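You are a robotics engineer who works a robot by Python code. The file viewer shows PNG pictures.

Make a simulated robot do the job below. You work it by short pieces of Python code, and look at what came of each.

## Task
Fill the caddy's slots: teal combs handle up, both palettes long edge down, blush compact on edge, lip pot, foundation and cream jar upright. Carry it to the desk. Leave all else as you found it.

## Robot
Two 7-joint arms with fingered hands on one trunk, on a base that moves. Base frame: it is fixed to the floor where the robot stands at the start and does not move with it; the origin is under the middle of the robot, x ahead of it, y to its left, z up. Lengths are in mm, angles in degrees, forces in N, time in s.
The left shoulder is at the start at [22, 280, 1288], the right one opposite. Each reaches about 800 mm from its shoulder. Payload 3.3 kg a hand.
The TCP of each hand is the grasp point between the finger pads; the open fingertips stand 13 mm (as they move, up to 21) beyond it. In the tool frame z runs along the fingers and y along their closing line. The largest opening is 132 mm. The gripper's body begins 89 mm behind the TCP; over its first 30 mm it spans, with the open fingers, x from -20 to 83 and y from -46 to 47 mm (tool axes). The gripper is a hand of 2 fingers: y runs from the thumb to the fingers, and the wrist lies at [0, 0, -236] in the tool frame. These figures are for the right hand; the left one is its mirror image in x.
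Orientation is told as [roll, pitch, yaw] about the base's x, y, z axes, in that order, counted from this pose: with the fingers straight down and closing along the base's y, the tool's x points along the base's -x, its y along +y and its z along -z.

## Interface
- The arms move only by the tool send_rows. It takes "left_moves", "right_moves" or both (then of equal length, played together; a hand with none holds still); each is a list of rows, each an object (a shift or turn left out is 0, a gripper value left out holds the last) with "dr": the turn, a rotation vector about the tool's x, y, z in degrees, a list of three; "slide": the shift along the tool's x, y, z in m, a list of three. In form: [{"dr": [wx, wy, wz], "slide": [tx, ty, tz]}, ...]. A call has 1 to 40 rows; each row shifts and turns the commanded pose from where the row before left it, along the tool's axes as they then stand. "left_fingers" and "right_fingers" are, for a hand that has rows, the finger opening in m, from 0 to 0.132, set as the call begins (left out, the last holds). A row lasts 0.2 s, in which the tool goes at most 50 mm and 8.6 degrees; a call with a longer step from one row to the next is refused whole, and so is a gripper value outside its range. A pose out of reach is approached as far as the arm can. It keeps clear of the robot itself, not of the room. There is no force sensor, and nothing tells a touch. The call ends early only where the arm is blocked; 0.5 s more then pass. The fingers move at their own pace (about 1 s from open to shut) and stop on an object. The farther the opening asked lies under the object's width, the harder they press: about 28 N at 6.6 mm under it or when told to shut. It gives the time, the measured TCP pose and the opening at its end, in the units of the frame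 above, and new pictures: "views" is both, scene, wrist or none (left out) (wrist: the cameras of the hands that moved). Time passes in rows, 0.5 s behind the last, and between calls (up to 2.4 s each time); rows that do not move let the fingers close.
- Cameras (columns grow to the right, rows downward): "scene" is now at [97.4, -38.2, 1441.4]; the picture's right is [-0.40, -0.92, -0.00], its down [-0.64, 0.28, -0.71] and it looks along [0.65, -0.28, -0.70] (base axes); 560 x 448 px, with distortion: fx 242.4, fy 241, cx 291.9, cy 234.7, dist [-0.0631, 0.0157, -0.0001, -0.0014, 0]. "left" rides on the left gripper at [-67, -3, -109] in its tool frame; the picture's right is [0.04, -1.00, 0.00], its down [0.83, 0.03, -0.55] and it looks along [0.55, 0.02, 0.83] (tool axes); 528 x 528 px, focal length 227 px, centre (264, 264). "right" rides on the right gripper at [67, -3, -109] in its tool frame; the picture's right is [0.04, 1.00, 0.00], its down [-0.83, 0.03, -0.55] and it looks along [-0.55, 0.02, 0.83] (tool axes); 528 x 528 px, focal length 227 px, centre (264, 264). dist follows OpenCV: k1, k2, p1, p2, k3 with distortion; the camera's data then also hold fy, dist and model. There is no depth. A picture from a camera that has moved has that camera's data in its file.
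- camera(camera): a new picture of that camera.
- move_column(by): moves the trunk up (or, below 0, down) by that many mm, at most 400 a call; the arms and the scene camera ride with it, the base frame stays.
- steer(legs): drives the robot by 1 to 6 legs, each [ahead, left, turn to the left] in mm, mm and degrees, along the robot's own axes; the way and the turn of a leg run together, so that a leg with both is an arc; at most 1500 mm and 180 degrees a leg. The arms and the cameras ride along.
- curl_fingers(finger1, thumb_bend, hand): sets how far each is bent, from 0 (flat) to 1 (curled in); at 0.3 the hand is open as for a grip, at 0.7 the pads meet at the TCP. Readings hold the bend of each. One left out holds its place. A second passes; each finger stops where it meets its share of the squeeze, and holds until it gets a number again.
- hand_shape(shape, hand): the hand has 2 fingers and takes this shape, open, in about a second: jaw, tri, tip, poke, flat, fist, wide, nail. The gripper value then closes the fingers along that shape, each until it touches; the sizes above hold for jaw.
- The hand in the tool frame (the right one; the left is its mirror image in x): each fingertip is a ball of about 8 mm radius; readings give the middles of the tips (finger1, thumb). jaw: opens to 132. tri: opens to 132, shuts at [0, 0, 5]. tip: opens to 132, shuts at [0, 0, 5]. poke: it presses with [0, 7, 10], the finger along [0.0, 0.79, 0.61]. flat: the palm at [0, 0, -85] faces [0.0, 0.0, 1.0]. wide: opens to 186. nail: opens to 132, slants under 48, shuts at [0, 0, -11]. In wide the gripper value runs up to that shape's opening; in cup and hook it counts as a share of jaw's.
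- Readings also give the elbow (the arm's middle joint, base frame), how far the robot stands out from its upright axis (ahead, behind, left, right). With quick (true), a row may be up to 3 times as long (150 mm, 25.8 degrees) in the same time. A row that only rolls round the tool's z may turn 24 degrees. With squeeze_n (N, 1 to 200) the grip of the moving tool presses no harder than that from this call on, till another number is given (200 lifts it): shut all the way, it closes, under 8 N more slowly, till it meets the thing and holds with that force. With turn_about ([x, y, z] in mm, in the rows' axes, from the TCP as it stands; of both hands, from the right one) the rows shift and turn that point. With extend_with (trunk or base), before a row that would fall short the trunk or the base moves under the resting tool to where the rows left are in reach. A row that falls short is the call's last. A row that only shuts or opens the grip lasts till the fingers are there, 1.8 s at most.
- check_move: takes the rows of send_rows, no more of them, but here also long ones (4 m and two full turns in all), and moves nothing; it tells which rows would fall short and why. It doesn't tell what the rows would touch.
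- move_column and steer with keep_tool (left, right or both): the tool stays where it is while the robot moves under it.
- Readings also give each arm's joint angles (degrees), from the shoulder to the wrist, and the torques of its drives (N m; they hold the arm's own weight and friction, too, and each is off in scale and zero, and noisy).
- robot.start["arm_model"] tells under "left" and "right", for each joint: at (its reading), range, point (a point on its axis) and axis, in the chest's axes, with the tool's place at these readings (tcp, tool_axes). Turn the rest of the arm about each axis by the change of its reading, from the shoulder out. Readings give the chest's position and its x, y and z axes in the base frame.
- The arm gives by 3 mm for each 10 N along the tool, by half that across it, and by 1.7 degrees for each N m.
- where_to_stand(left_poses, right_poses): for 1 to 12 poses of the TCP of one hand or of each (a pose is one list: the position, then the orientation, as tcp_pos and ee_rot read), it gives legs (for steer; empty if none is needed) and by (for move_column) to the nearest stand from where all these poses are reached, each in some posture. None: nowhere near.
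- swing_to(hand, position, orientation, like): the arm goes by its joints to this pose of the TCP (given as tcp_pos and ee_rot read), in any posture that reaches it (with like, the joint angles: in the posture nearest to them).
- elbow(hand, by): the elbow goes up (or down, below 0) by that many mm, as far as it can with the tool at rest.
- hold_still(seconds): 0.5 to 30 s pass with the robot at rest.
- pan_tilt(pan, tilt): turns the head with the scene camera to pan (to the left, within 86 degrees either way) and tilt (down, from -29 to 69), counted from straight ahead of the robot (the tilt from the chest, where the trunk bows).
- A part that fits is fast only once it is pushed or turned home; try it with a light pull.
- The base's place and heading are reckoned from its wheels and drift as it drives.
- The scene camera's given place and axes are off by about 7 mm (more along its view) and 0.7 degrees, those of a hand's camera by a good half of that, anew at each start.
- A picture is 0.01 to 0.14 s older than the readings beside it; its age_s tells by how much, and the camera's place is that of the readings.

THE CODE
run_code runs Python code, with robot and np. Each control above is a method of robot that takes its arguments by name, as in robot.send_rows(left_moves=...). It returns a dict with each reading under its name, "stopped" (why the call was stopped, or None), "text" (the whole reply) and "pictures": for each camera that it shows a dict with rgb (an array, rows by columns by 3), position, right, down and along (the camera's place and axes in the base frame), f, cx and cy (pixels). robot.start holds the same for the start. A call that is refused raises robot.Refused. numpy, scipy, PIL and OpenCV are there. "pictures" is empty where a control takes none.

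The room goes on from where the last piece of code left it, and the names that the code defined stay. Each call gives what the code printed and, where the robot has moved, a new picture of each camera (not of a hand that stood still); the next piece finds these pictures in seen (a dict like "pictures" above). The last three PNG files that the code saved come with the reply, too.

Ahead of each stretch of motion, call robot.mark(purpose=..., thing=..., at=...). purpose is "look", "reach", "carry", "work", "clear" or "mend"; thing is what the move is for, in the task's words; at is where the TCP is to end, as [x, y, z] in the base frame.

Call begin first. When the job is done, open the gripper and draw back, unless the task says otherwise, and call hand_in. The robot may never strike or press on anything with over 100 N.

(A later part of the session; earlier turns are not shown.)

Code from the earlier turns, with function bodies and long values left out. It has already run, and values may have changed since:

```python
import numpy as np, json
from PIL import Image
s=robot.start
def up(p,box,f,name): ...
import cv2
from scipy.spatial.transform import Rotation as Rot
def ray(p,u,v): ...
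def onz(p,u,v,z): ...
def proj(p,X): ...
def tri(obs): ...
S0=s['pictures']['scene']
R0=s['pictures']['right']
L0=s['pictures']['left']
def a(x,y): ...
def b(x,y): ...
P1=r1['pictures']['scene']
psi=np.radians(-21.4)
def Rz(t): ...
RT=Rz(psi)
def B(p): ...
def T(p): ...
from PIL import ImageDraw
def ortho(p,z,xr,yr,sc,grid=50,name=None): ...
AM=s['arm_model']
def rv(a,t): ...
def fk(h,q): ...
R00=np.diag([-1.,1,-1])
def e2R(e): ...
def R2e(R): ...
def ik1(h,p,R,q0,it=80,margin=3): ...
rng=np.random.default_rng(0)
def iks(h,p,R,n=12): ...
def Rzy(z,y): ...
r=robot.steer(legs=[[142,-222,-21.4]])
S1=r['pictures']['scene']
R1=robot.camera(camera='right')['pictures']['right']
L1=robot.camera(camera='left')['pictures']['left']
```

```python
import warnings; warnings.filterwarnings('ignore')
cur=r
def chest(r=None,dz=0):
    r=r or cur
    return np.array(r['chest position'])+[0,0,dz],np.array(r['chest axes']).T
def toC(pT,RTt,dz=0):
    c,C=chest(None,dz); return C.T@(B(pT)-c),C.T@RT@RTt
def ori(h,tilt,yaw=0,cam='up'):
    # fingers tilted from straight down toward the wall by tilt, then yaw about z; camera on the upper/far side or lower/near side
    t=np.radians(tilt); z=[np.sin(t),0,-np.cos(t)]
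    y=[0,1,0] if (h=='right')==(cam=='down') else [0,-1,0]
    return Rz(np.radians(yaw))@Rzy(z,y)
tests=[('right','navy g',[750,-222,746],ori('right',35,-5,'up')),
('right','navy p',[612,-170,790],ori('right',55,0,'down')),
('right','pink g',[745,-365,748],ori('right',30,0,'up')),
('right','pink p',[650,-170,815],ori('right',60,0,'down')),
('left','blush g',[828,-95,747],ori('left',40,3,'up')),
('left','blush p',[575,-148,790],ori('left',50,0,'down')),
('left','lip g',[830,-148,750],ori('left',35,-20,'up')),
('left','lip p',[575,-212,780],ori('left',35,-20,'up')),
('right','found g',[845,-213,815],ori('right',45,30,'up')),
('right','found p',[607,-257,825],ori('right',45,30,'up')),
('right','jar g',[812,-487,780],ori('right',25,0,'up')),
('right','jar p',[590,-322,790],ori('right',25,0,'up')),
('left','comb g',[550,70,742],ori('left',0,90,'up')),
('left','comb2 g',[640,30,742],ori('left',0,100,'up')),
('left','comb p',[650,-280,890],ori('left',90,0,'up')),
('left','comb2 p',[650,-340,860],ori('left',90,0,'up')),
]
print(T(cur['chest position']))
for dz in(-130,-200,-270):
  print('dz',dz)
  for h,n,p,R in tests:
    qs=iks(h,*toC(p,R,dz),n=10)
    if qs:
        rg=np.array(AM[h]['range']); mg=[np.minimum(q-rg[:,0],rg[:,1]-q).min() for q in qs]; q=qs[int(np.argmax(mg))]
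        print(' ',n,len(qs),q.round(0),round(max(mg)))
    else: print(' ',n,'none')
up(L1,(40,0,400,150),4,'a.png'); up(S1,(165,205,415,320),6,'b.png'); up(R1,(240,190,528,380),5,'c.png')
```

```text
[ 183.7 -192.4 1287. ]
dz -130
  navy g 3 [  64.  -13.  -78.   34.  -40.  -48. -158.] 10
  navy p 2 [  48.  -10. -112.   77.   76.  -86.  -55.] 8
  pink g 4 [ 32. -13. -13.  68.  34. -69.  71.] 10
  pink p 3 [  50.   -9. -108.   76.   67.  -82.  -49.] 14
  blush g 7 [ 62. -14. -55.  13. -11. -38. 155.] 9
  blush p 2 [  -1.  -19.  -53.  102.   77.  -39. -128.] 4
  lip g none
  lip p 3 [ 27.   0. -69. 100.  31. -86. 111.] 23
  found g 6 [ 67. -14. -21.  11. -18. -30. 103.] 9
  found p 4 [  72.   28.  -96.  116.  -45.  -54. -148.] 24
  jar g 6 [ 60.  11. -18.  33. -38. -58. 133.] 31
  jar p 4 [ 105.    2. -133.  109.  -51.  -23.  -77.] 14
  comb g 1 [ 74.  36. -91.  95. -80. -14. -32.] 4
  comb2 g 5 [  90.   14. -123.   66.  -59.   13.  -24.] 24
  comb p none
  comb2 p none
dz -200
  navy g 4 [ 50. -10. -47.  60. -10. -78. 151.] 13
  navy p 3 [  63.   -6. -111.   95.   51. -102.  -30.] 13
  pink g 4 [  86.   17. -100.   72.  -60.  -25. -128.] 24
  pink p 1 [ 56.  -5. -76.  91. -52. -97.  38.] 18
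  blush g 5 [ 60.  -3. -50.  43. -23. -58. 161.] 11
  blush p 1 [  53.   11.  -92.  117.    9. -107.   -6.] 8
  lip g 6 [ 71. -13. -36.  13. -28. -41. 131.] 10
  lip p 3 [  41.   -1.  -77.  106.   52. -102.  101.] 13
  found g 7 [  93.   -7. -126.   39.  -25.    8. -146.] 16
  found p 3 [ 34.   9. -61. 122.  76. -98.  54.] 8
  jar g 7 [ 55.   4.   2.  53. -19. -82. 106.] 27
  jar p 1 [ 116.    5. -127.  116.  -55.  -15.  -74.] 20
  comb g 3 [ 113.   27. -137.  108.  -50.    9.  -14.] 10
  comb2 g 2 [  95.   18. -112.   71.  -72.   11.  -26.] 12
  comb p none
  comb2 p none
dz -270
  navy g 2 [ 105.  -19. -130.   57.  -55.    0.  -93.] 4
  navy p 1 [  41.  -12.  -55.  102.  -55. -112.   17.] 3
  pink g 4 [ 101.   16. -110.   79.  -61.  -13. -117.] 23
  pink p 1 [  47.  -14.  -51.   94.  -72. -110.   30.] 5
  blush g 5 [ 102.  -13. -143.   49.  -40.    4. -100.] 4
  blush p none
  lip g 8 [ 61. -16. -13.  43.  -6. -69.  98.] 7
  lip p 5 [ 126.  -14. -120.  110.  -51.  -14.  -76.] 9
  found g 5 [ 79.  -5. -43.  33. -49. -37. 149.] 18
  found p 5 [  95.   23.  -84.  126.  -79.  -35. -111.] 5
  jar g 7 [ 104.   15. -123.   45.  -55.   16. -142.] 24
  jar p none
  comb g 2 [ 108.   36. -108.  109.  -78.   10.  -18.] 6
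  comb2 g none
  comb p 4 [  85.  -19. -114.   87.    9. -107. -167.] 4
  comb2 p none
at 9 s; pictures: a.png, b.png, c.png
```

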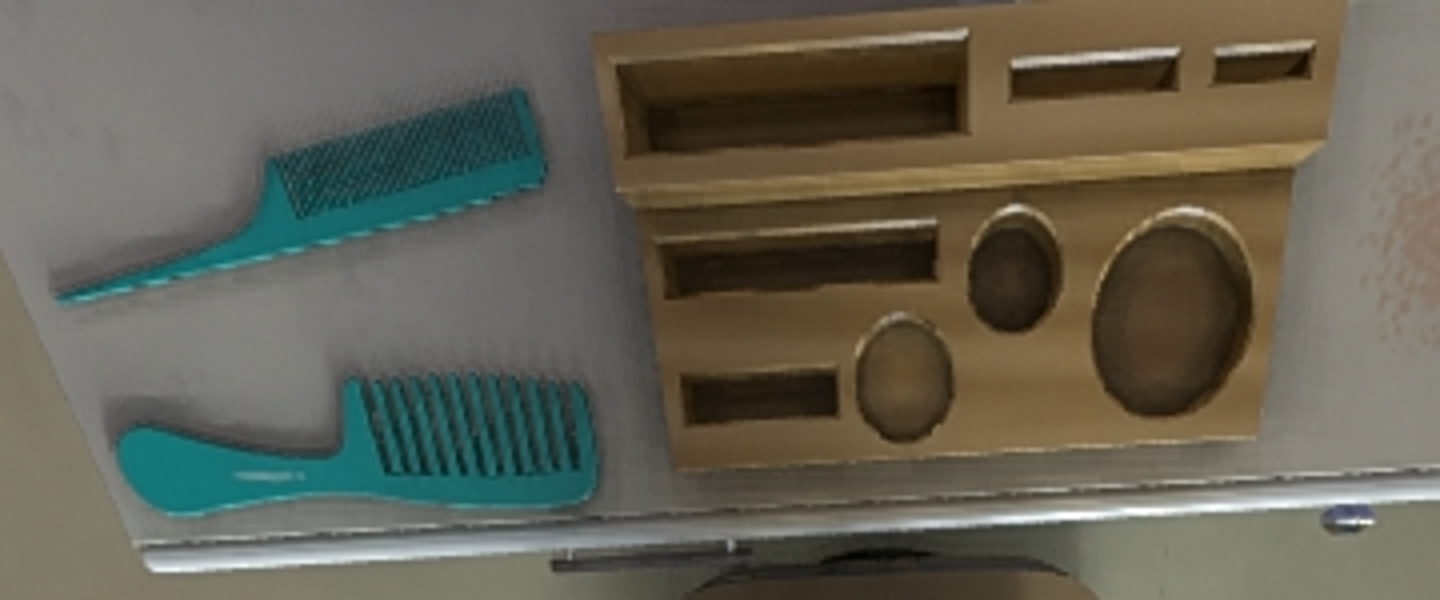

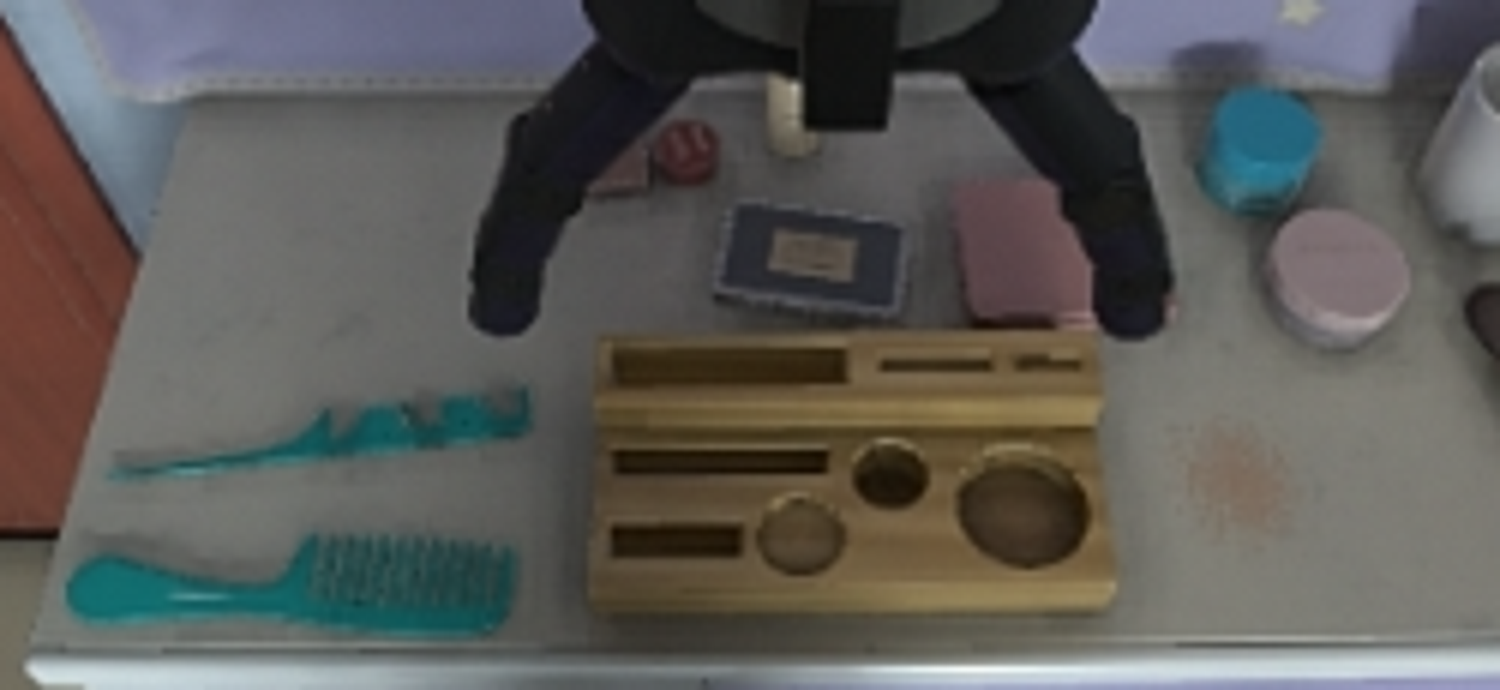

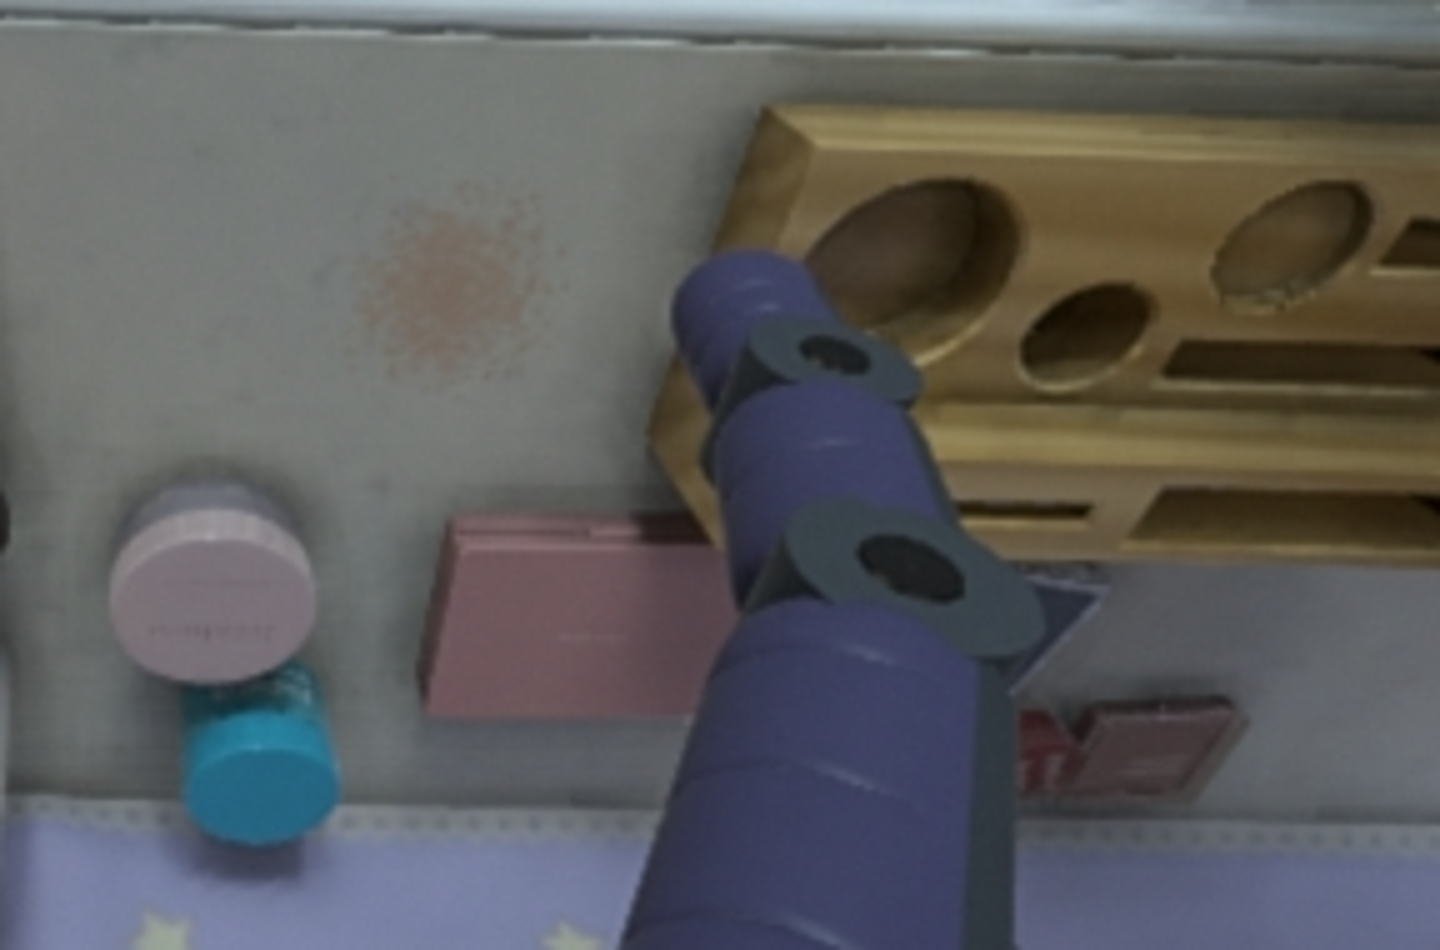

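```python
def pose(p,R): return [float(x) for x in list(B(p))+list(R2e(RT@R))]
def wts(h,ps):
    r=robot.where_to_stand(**{h+'_poses':[pose(*x) for x in ps]})
    return r.get('legs'),r.get('by')
for h in('right','left'):
    sg=1 if h=='right' else -1
    print(h)
    print('jar',wts(h,[([812,-487,780],ori(h,30,0,'down')),([590,-322,790],ori(h,30,0,'down'))]))
    print('navy',wts(h,[([750,-222,746],ori(h,35,-5,'up')),([612,-170,790],ori(h,55,0,'down'))]))
    print('pink',wts(h,[([745,-365,748],ori(h,30,0,'up')),([650,-170,815],ori(h,60,0,'down'))]))
    print('found',wts(h,[([845,-213,815],ori(h,45,sg*25,'up')),([607,-257,825],ori(h,45,sg*25,'up'))]))
    print('lip',wts(h,[([830,-148,750],ori(h,45,sg*45,'up')),([575,-212,780],ori(h,45,sg*45,'up'))]))
    print('blush',wts(h,[([828,-95,747],ori(h,45,3,'up')),([575,-148,790],ori(h,45,0,'down'))]))
    print('comb',wts(h,[([550,70,742],ori(h,0,90,'down')),([650,-280,890],ori(h,89,0,'up'))]))
    print('comb2',wts(h,[([640,30,742],ori(h,0,100,'down')),([650,-340,860],ori(h,89,0,'up'))]))
print(ori('left',0,90,'down'), ori('left',0,90,'up'))
```

```text
right
jar ([[0.0, 0.0, 15.0]], -200.0)
navy ([[0.0, 0.0, 30.0]], -100.0)
pink ([[0.0, 0.0, 15.0]], -100.0)
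found ([[0.0, 0.0, 15.0]], -200.0)
lip ([[0.0, 75.0, 0.0], [0.0, 0.0, 30.0]], -100.0)
blush ([[0.0, 150.0, 0.0], [0.0, 0.0, 30.0]], -100.0)
comb ([[0.0, 375.0, 0.0]], -100.0)
comb2 ([[0.0, 225.0, 0.0], [0.0, 0.0, 15.0]], -200.0)
left
jar ([[75.0, -375.0, 0.0], [0.0, 0.0, -15.0]], -100.0)
navy ([[0.0, 0.0, -15.0]], -200.0)
pink ([[75.0, -300.0, 0.0]], -100.0)
found ([[0.0, 0.0, -15.0]], -300.0)
lip ([[0.0, 0.0, -15.0]], -300.0)
blush ([[0.0, 0.0, -30.0]], -100.0)
comb ([[0.0, -75.0, 0.0]], -200.0)
comb2 ([[0.0, -75.0, 0.0]], -300.0)
[[ 0.  1.  0.]
 [ 1. -0.  0.]
 [ 0.  0. -1.]] [[-0. -1.  0.]
 [-1.  0.  0.]
 [ 0.  0. -1.]]
at 9 s; pictures: scene
```

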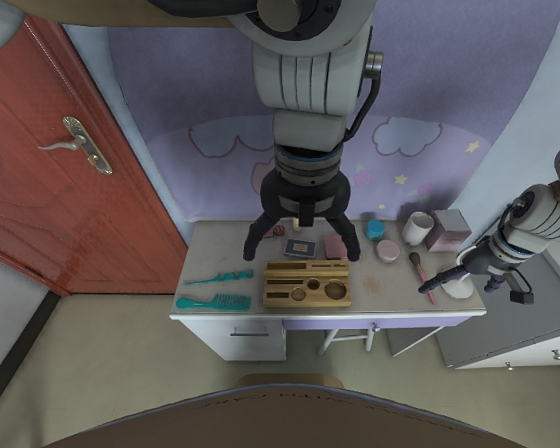

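```python
def fkb(h,Q):
    m=AM[h];n=len(Q);R=np.tile(np.eye(3),(n,1,1));t=np.zeros((n,3));pts=np.zeros((n,7,3));axs=np.zeros((n,7,3))
    for i in range(7):
        p=np.array(m['point'][i]);a_=np.array(m['axis'][i]);a_=a_/np.linalg.norm(a_)
        K=np.array([[0,-a_[2],a_[1]],[a_[2],0,-a_[0]],[-a_[1],a_[0],0]])
        pts[:,i]=R@p+t;axs[:,i]=R@a_
        th=np.radians(Q[:,i]-m['at'][i])[:,None,None]
        Ri=np.eye(3)+np.sin(th)*K+(1-np.cos(th))*(K@K)
        t=t+np.einsum('nij,nj->ni',R,p-Ri@p);R=R@Ri
    return R@np.array(m['tcp'])+t,R@np.array(m['tool_axes']).T,pts,axs
def ikb(h,P,Rr,Q,it=60,opt=True):
    rg=np.array(AM[h]['range']);lo=rg[:,0].copy();hi=rg[:,1];lo[3]=8
    Q=np.clip(Q,lo+.5,hi-.5)
    for k in range(it):
        p,R,pts,axs=fkb(h,Q)
        e=np.c_[P-p,200*Rot.from_matrix(Rr@R.transpose(0,2,1)).as_rotvec()]
        J=np.concatenate([np.cross(axs,p[:,None]-pts),200*axs],2).transpose(0,2,1)
        g=np.exp(-(Q-lo)/12)-np.exp(-(hi-Q)/12)
        w=np.clip(np.minimum(Q-lo,hi-Q)/6,0.05,1)
        Jw=J*w[:,None,:]
        Ji=w[:,:,None]*Jw.transpose(0,2,1)@np.linalg.inv(Jw@Jw.transpose(0,2,1)+50*np.eye(6))
        dq=np.einsum('nij,nj->ni',Ji,e)
        if opt and k<it-6:
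            nv=np.linalg.svd(J)[2][:,-1]; dq+=nv*np.clip((nv*g).sum(1)*.5,-.1,.1)[:,None]
        dq=np.degrees(dq);mx=np.abs(dq).max(1,keepdims=True);dq*=np.minimum(1,20/np.maximum(mx,1e-9))
        Q=np.clip(Q+dq,lo+.5,hi-.5)
    p,R,pts,axs=fkb(h,Q)
    e=np.linalg.norm(np.c_[P-p,200*Rot.from_matrix(Rr@R.transpose(0,2,1)).as_rotvec()],axis=1)
    return Q,np.where(e<1.5,np.minimum(Q-lo,hi-Q).min(1),-e)
SEED=np.array([[45,0,-40,80,0,-70,100],[45,0,-40,80,0,-70,-100],[90,20,-100,80,-50,-20,-100],[90,20,-100,80,-50,-20,60],[30,0,-80,90,50,-70,0],[20,0,-30,90,30,-30,0]],float)
def marg(h,p,R,stands):
    # stands: X,Y,heading(T),chest z
    st=np.array(stands,float);n=len(st);k=len(SEED)
    C=Rot.from_euler('z',st[:,2:3],degrees=True).as_matrix()
    P=np.einsum('nji,nj->ni',C,np.array(p)-st[:,[0,1,3]]);Rr=C.transpose(0,2,1)@R
    Q,m=ikb(h,np.repeat(P,k,0),np.repeat(Rr,k,0),np.tile(SEED,(n,1)),it=45)
    m=m.reshape(n,k);i=m.argmax(1);return m.max(1),Q.reshape(n,k,7)[np.arange(n),i]
import itertools,time
stands=[(184,-192,hd,z) for hd in(0,) for z in (1180,1130,1080,1030)]+[(184,y,hd,z) for y,hd in((-192,12),(-100,0),(-100,12),(0,0),(0,12)) for z in (1130,1080)]
print(stands)
def jobs(h):
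    sg=1 if h=='right' else -1
    return dict(jar=[([812,-487,780],ori(h,35,0,'down')),([590,-322,790],ori(h,35,0,'down'))],
    navy=[([750,-222,746],ori(h,35,-5,'up')),([612,-170,790],ori(h,55,0,'down'))],
    pink=[([745,-365,748],ori(h,30,0,'up')),([650,-170,815],ori(h,60,0,'down'))],
    found=[([845,-213,815],ori(h,45,sg*25,'up')),([607,-257,825],ori(h,45,sg*25,'up'))],
    lip=[([830,-148,750],ori(h,45,sg*45,'up')),([575,-212,780],ori(h,45,sg*45,'up'))],
    blush=[([828,-95,747],ori(h,45,3,'up')),([575,-148,790],ori(h,45,0,'down'))])
t0=time.time()
for h in('right','left'):
    for n,ps in jobs(h).items():
        for i,(p,R) in enumerate(ps): print(h,n,'gp'[i],marg(h,p,R,stands)[0].round(0).astype(int))
print(time.time()-t0)
```

```text
[(184, -192, 0, 1180), (184, -192, 0, 1130), (184, -192, 0, 1080), (184, -192, 0, 1030), (184, -192, 12, 1130), (184, -192, 12, 1080), (184, -100, 0, 1130), (184, -100, 0, 1080), (184, -100, 12, 1130), (184, -100, 12, 1080), (184, 0, 0, 1130), (184, 0, 0, 1080), (184, 0, 12, 1130), (184, 0, 12, 1080)]
right jar g [42 40 35 31 39 32 44 38 44 36 31 40 48 40]
right jar p [25 17 19 18 12  8 18 12  5 -7 17 12  6 -5]
right navy g [ 9 12 14 13 24 24 29 25 33 23 36 30 34 26]
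right navy p [20 20 14  8 10  4 21 15 11  5 22 15 13  4]
right pink g [36 33 28 26 30 25 36 32 36 29 35 29 26 29]
right pink p [19 22 18 13 13  7 24 19 14  9 26 19 16  7]
right found g [ 4 14 17 18 30 30 28 27 38 30 37 29 29 21]
right found p [ 30  24  20  17  12   6  17  11   4 -13  11  11   5 -10]
right lip g [-44 -25 -10   1  28  30  -3  15  38  33  17  23  35  29]
right lip p [36 20 23 19 14 11 10 11  6  3 16  0 11 -2]
right blush g [ -88 -114  -59  -49  -18   -2  -15    0   22   26   20   24   38   38]
right blush p [18 15  8  1  6 -7 15  7  6  0 17 11  7  0]
left jar g [-310 -358 -365 -356 -479 -480 -473 -459 -571 -577 -556 -561 -687 -687]
left jar p [ -39  -38  -50  -67 -128 -135 -198 -200 -273 -275 -346 -347 -412 -413]
left navy g [ -18    4    5    5  -65  -56  -61  -72 -245 -174 -232 -176 -276 -281]
left navy p [  26   20   14    7   20   20   12   12    1    2  -99  -88 -182 -171]
left pink g [-119 -147 -146 -146 -314 -317 -221 -305 -324 -367 -374 -319 -481 -505]
left pink p [  26   23   18   12   19   19   11   12   -7    1 -108  -93 -197 -185]
left found g [ -18   -4    6    7 -130  -73  -53  -44 -108 -115 -108 -101 -282 -201]
left found p [  23   21   17   14   10    7    5    3  -54  -75 -148 -152 -235 -241]
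left lip g [ -22   -4   15   17  -53  -37  -28  -13  -95  -85  -78  -72 -143 -137]
left lip p [ 35  26  29  25  22  24  19  20  11   9   4   2 -84 -81]
left blush g [  -4   16   19   22  -32  -23  -22  -12 -100 -127  -70  -61 -139 -221]
left blush p [  22   14    7    1   23   15   15    8    7    6  -50  -53 -128 -129]
5.692990779876709
at 9 s; pictures: none, as the robot has not moved
```

```python
from scipy.spatial.transform import Slerp
def now(h,r=None):
    r=r or cur
    return T(r[h+'_tcp_pos']),RT.T@e2R(r[h+'_ee_rot'])
CMD={h:now(h) for h in('left','right')}
def path(start,wps,v=42,w=8.0,blend=25,n=None):
    # wps: (p,R[,speed]); dense path with rounded corners, sampled per row
    P=[np.array(start[0],float)];Rs=[start[1]];ts=[0.]
    for wp in wps:
        p=np.array(wp[0],float);R=wp[1] if wp[1] is not None else Rs[-1];vv=wp[2] if len(wp)>2 else v
        d=max(np.linalg.norm(p-P[-1])/vv,np.degrees(Rot.from_matrix(Rs[-1].T@R).magnitude())/w,1e-3)
        P.append(p);Rs.append(R);ts.append(ts[-1]+d)
    ts=np.array(ts);P=np.array(P);sl=Slerp(ts,Rot.from_matrix(np.array(Rs)))
    N=max(int(np.ceil(ts[-1]+1.0)),1) if n is None else n
    span=N-1.0 if N>1 else 1
    out=[]
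    for k in range(1,N+1):
        tt=np.clip((k-np.linspace(0,1.0 if N>1 else 0,5))/span*ts[-1],0,ts[-1])
        if k==N: tt[:]=ts[-1]
        p=np.mean([[np.interp(t,ts,P[:,i]) for i in range(3)] for t in tt],0)
        out.append((p,sl(tt).mean().as_matrix()))
    return out
def torows(start,ps):
    rows=[];p0,R0_=start
    for p,R in ps:
        rows.append({'dr':[float(x) for x in Rot.from_matrix(R0_.T@R).as_rotvec(degrees=True)],'slide':[float(x) for x in R0_.T@(p-p0)/1000]});p0,R0_=p,R
    return rows
def plan(**kw):
    hs=[h for h in('left','right') if kw.get(h)]
    o={k:kw[k] for k in('v','w') if k in kw}
    n=max(len(path(CMD[h],kw[h],**o)) for h in hs)
    return {h:path(CMD[h],kw[h],n=n,**o) for h in hs}
def chk(**kw):
    ps=plan(**kw)
    while max(len(x) for x in ps.values())>40: ps={h:x[::-1][::2][::-1] for h,x in ps.items()}
    r=robot.check_move(**{h+'_moves':torows(CMD[h],x) for h,x in ps.items()}); print(r['text']); return r
def show(r,hs):
    print('t',r['time_s'],'stopped',r['stopped'],'chest',T(r['chest position']))
    for h in hs:
        p,R=now(h,r); print(h,'p',p,'err',p-CMD[h][0],'rot err',np.round(Rot.from_matrix(R@CMD[h][1].T).as_rotvec(degrees=True),2),'w',r[h+'_gripper_width'],'q',np.round(r[h+'_joint angles']),'elbow',T(r[h+'_elbow']).round())
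def go(extra=None,pad=0,**kw):
    global cur
    ps=plan(**kw); n=len(next(iter(ps.values())))
    for h in ps: ps[h]=ps[h]+[ps[h][-1]]*pad
    n+=pad
    for i in range(0,n,40):
        args={h+'_moves':torows(CMD[h],x[i:i+40]) for h,x in ps.items()}
        r=robot.send_rows(**args,**(extra or {})); cur=r
        for h,x in ps.items(): CMD[h]=x[i:i+40][-1]
        if r['stopped']: break
    show(r,ps.keys())
    if r['stopped']:
        print(r['text'])
        for h in ps: CMD[h]=now(h)
    return r
def mark(purpose,thing,p): robot.mark(purpose=purpose,thing=thing,at=[float(round(x)) for x in B(p)])
PICS={'S0':S0,'R0':R0,'L0':L0,'S1':S1,'R1':R1,'L1':L1}
def snap(cam,name):
    r=robot.camera(camera=cam); p=r['pictures'][cam]; p['cur']=cur; p['hand']=cam; PICS[name]=p; return p
for k in('S1','R1','L1'): PICS[k]['cur']=cur
for k in('S0','R0','L0'): PICS[k]['cur']=s
_=chk(right=[([690,-487,1040],ori('right',30,0,'down'))],left=[([600,20,1110],ori('left',40,-15,'up'))])
print(_.keys())
```

```text
every row is in reach
left fingertips at the last pose, as now bent (base frame): [[611.0, -144.0, 1107.0], [523.0, -264.0, 1107.0]]
right fingertips at the last pose, as now bent (base frame): [[493.0, -639.0, 1036.0], [439.0, -777.0, 1036.0]]
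dict_keys(['stopped', 'text', 'every row is in reach', 'left fingertips at the last pose, as now bent (base frame)', 'right fingertips at the last pose, as now bent (base frame)', 'pictures'])
at 9 s; pictures: scene
```

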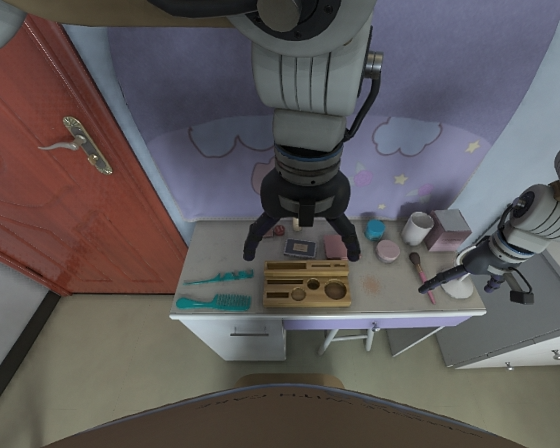

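```python
mark('reach','cream jar',[690,-487,870])
r=go(right=[([690,-487,1040],ori('right',30,0,'down'))],left=[([620,20,1110],ori('left',35,-15,'up'))],extra=dict(right_fingers=0.095))
snap('right','R2');snap('left','L2');snap('scene','S2')
z0=cur['chest position'][2]
r=robot.move_column(by=-170); cur=r
for h in CMD: CMD[h]=(CMD[h][0]+[0,0,-170],CMD[h][1])
show(r,['left','right'])
snap('right','R3');snap('left','L3');snap('scene','S3')
up(PICS['R2'],(0,0,528,528),2,'a.png');up(PICS['L2'],(0,0,528,528),2,'b.png');up(PICS['R3'],(150,130,400,330),5,'c.png')
```

```text
t 11.5 stopped None chest [ 185.9 -192.2 1288.3]
left p [ 620.8   17.5 1112.4] err [ 0.8 -2.5  2.4] rot err [-0.   0.2 -0.3] w 131.9 q [ 126.   39. -115.  130.  -62.  -13. -106.] elbow [ 405.  249. 1423.]
right p [ 688.5 -488.5 1039. ] err [-1.5 -1.5 -1. ] rot err [ 0.1  0.2 -0.2] w 93.6 q [ 107.   43. -109.  105.  -65.  -17.   60.] elbow [ 423. -654. 1345.]
t 14.2 stopped None chest [ 193.9 -191.1 1120.5]
left p [619.9  18.1 941.5] err [-0.1 -1.9  1.5] rot err [-0.1  0.1 -0.2] w 131.9 q [ 108.   42.  -86.  131.  -84.  -16. -106.] elbow [ 438.  262. 1186.]
right p [ 688.2 -488.9  870.9] err [-1.8 -1.9  0.9] rot err [ 0.1  0.2 -0.2] w 93.6 q [ 89.  45. -77. 104. -84. -26.  55.] elbow [ 435. -659. 1111.]
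at 14 s; pictures: scene, right, left, a.png, b.png, c.png
```

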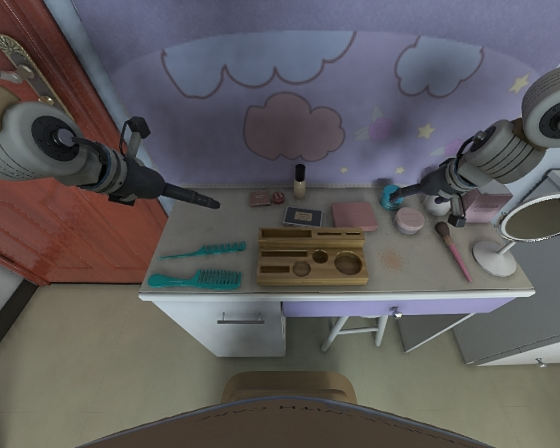

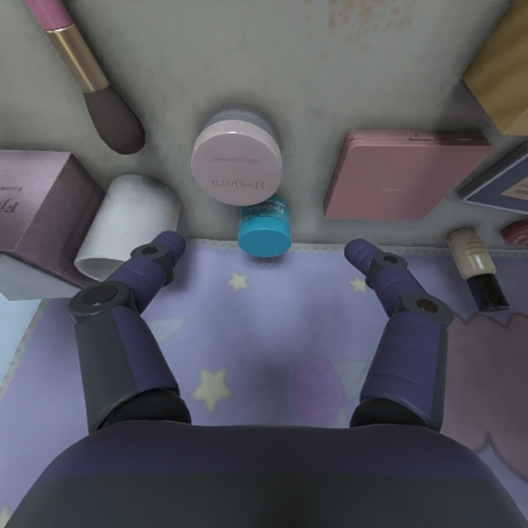

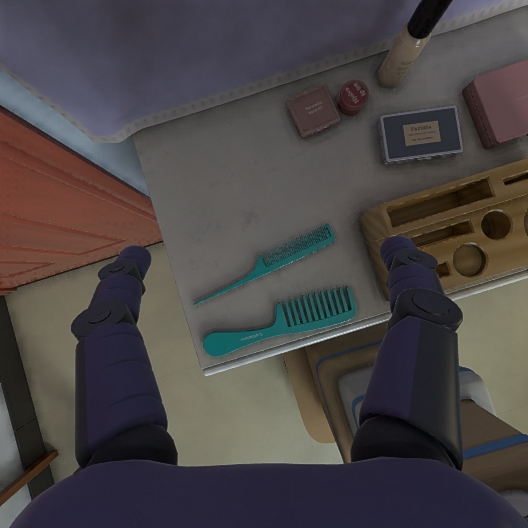

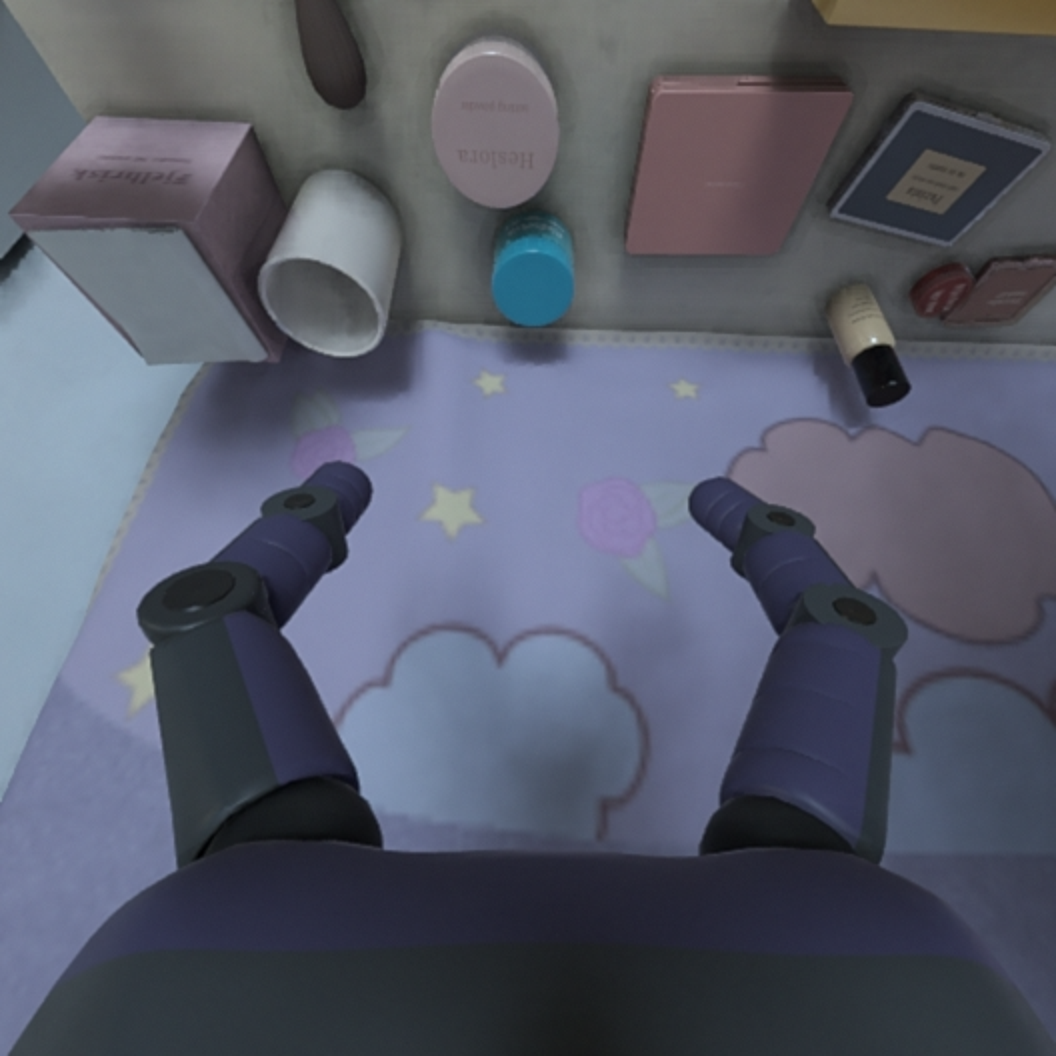

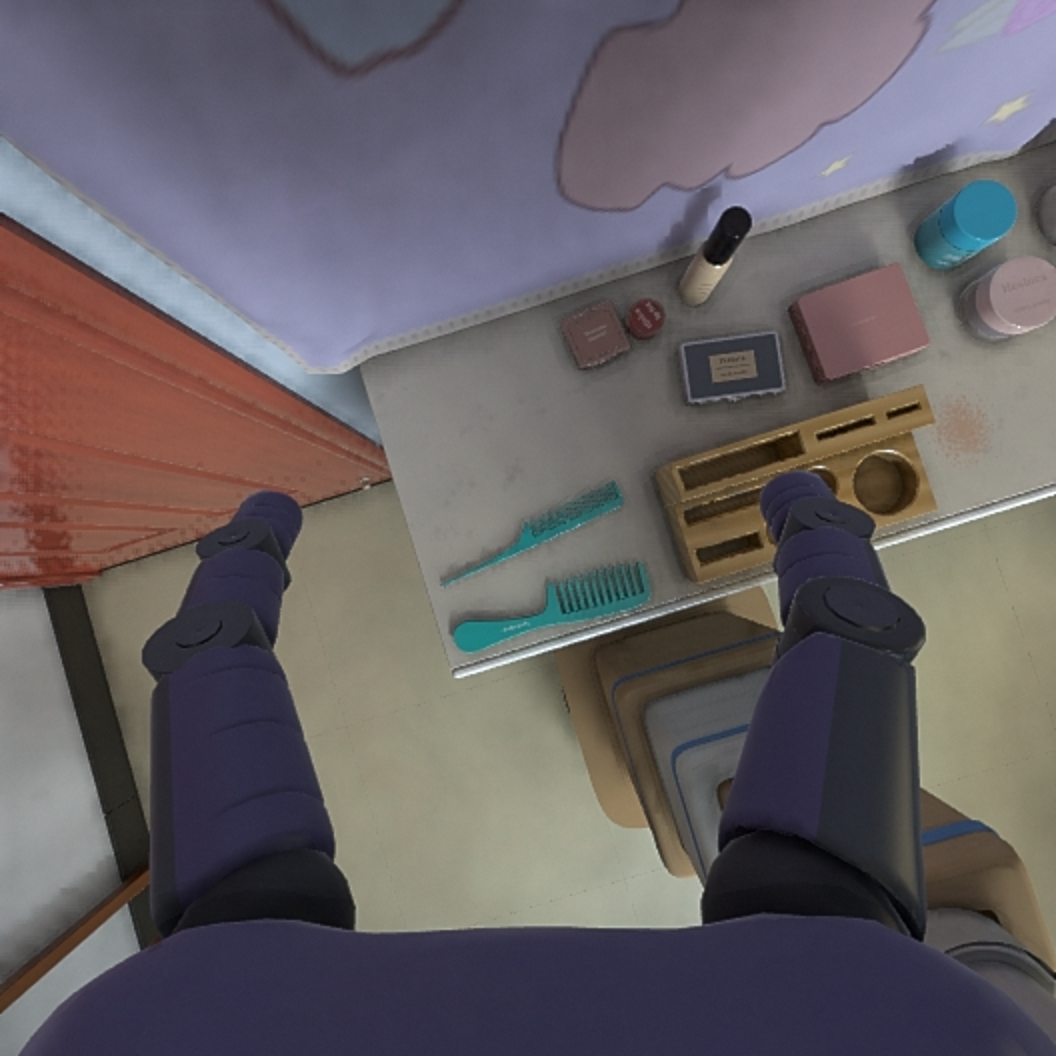

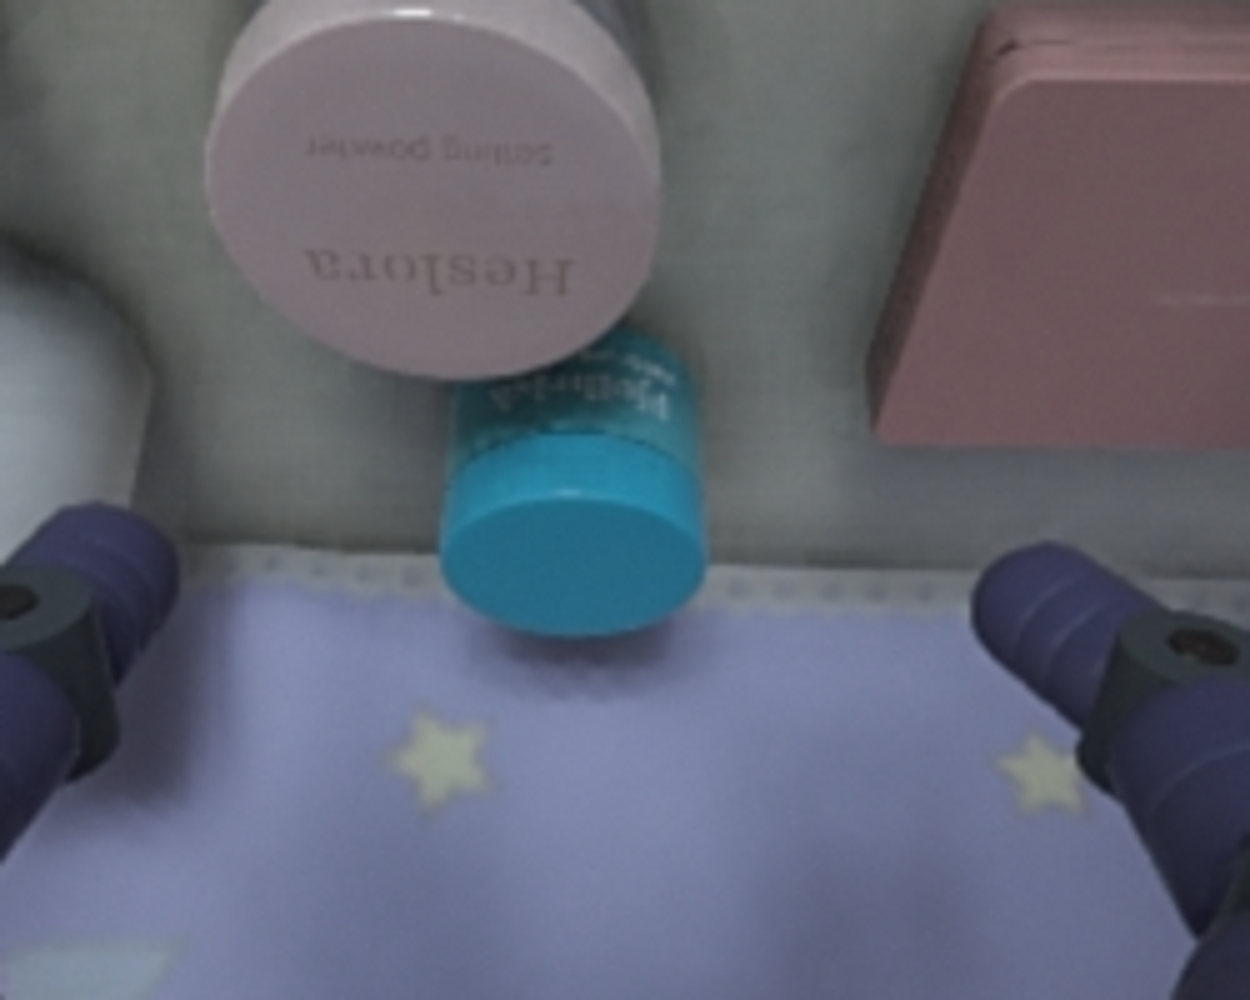

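```python
def crop(name,box,f,out,gain=1.0,pts=None,lines=None):
    p=PICS[name] if isinstance(name,str) else name
    a_=p['rgb'].astype(float)
    if gain!=1: a_=255*(a_/255)**(1/gain)
    im=Image.fromarray(a_.clip(0,255).astype(np.uint8)).crop(box); im=im.resize((im.width*f,im.height*f),Image.BICUBIC)
    d=ImageDraw.Draw(im,'RGBA')
    def c(uv): return [((u+.5-box[0])*f,(v+.5-box[1])*f) for u,v in uv]
    if lines:
        for L in lines: d.line(c(L),fill=(255,0,0,200))
    if pts is not None:
        for x,y in c(pts): d.line([(x-4,y),(x+4,y)],fill=(0,255,0,255)); d.line([(x,y-4),(x,y+4)],fill=(0,255,0,255))
    im.save(out); return im
crop('L2',(270,80,528,300),5,'a.png',1.2)
crop('L3',(270,20,528,310),4,'b.png',1.3)
crop('S2',(170,190,420,320),6,'c.png',1.2)
```

```text
at 14 s; pictures: a.png, b.png, c.png
```

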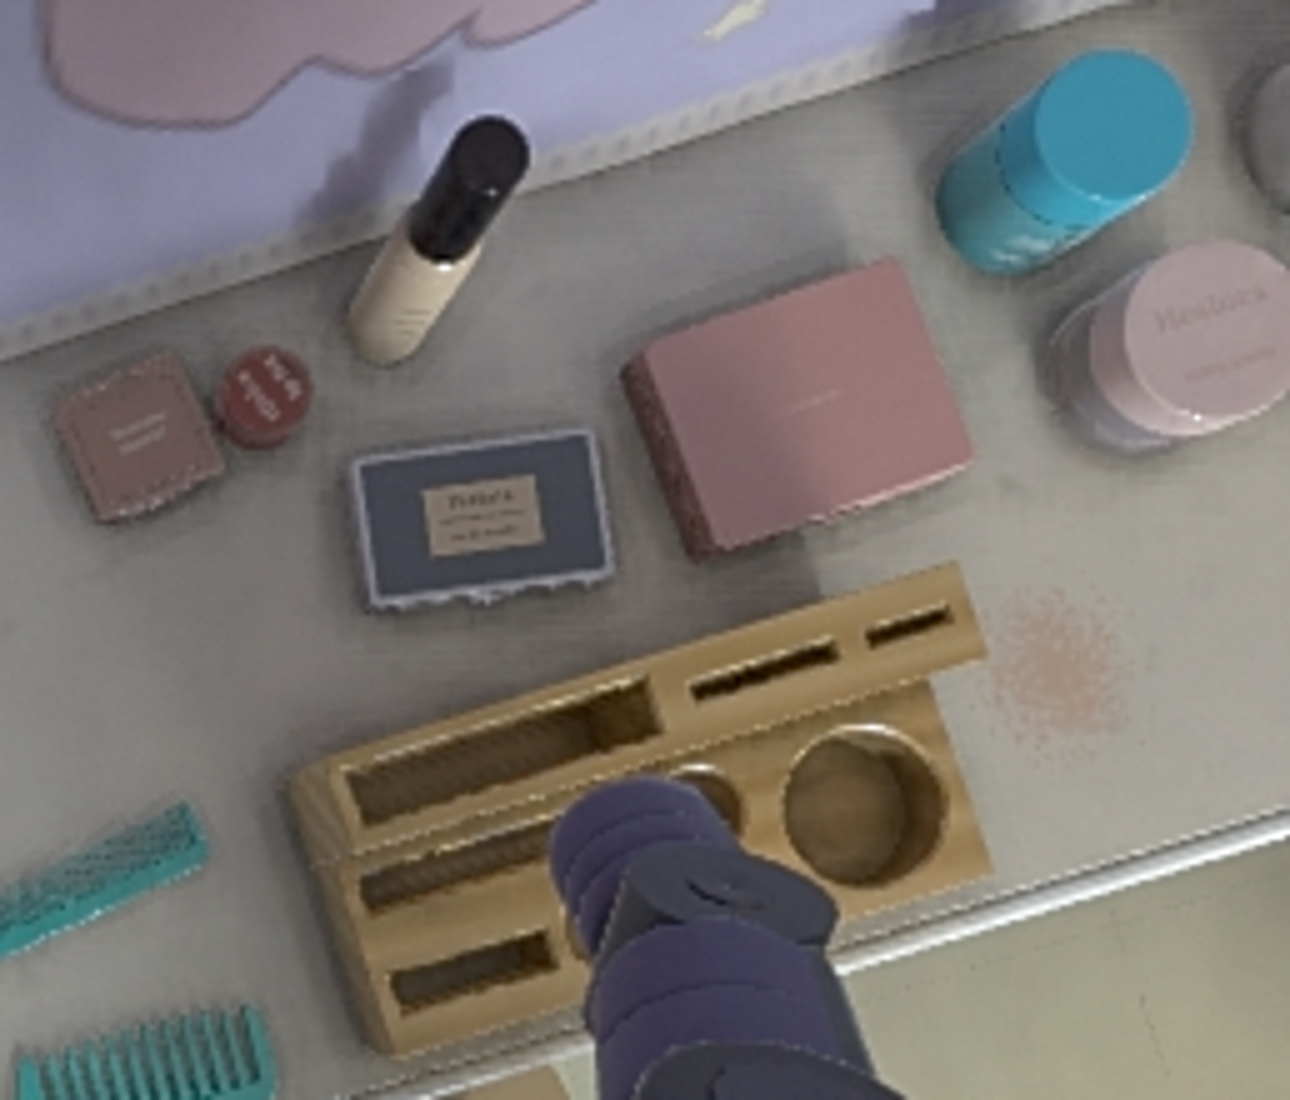

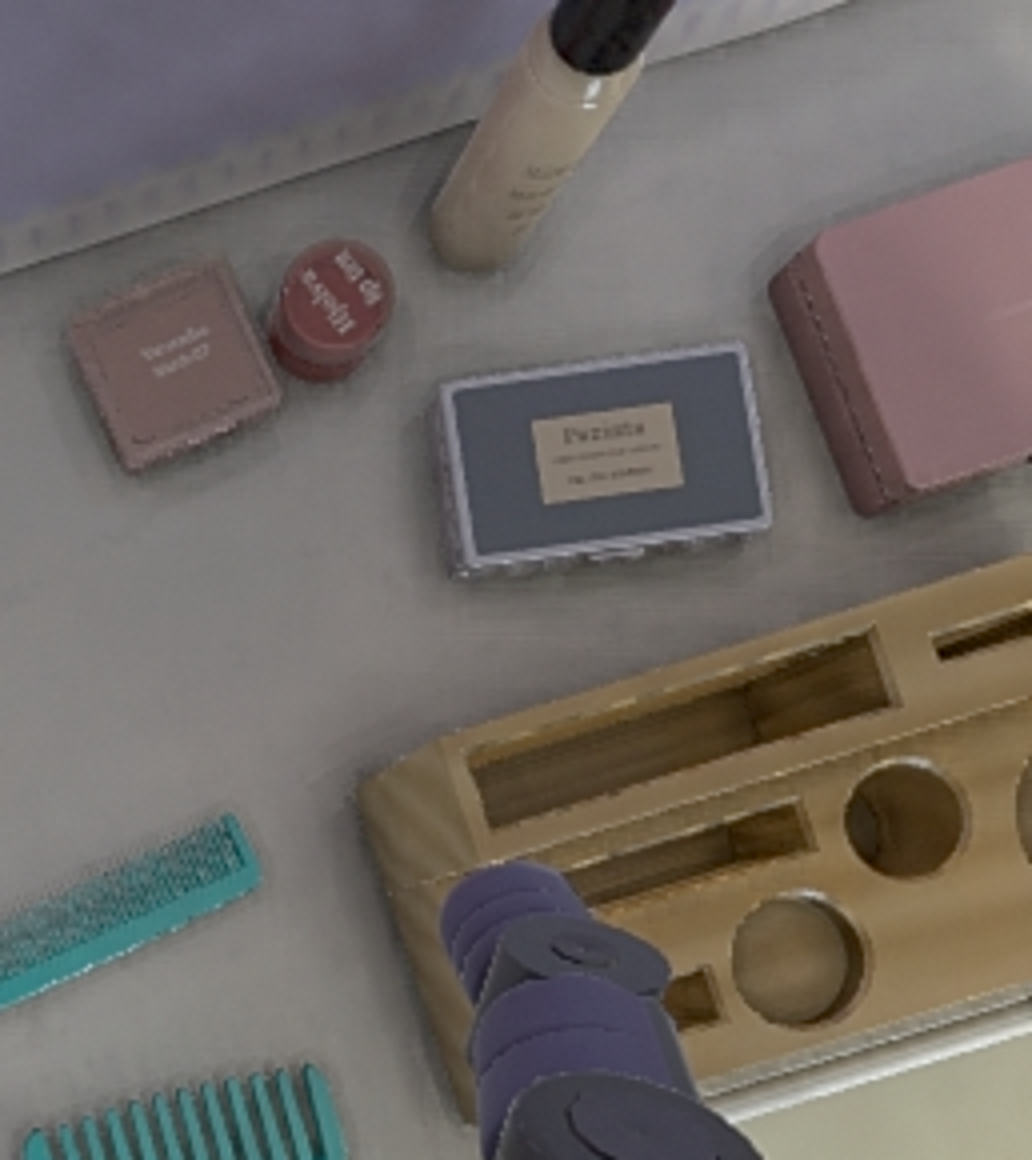

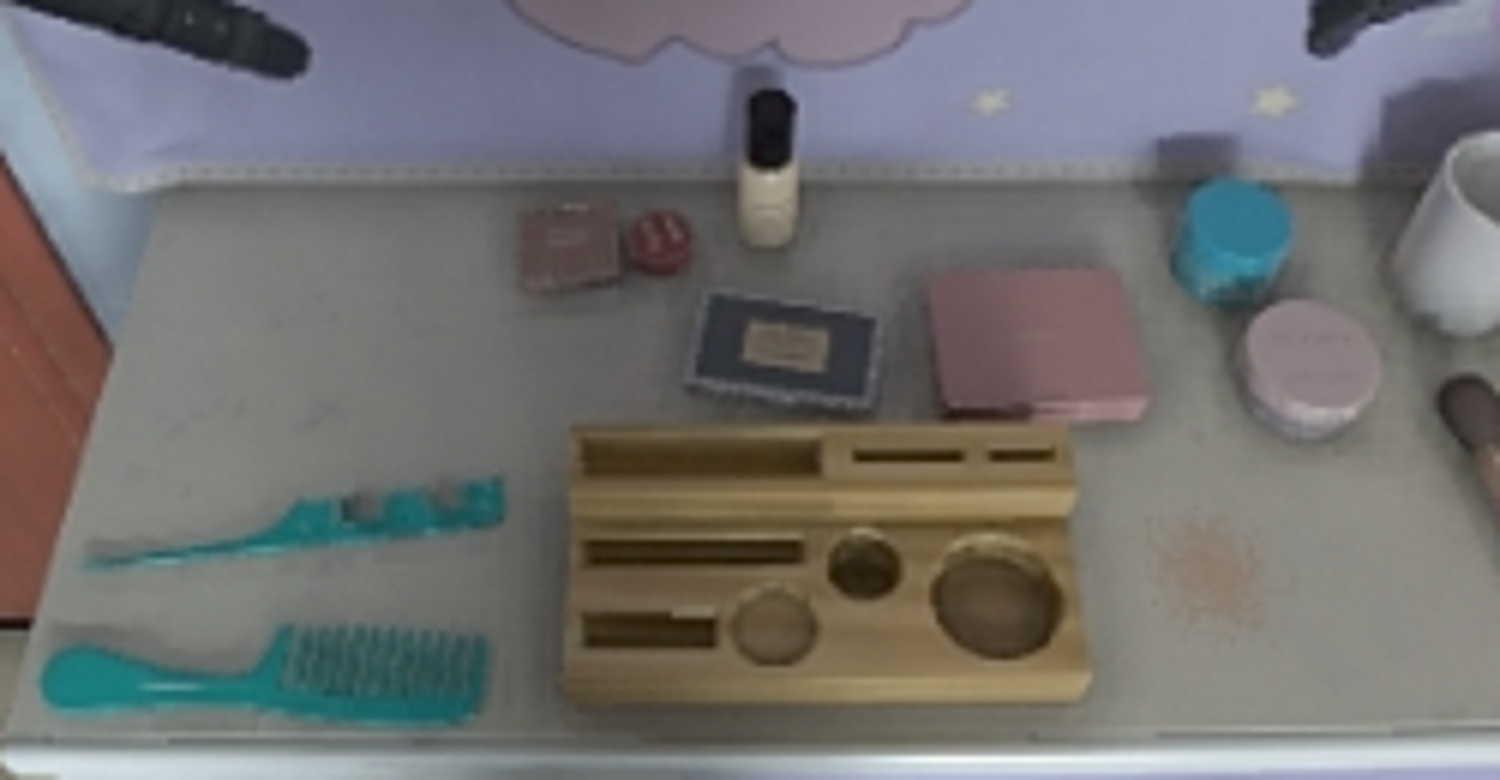

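```python
crop('R2',(230,0,528,220),5,'a.png',1.2)
crop('R3',(300,0,528,320),4,'b.png',1.3)
crop('S3',(130,150,430,305),5,'c.png',1.2)
for k in('R2','R3','L2','L3'): print(k,PICS[k]['cur'][PICS[k]['hand']+'_fingertips'])
```

```text
R2 [[-0.2, 54.7, 5.2], [-0.2, -55.8, 5.0]]
R3 [[-0.2, 54.7, 5.2], [-0.2, -55.8, 5.0]]
L2 [[-0.6, 73.9, 5.6], [0.4, -74.6, 5.0]]
L3 [[-0.6, 73.9, 5.6], [0.4, -74.6, 5.0]]
at 14 s; pictures: a.png, b.png, c.png
```

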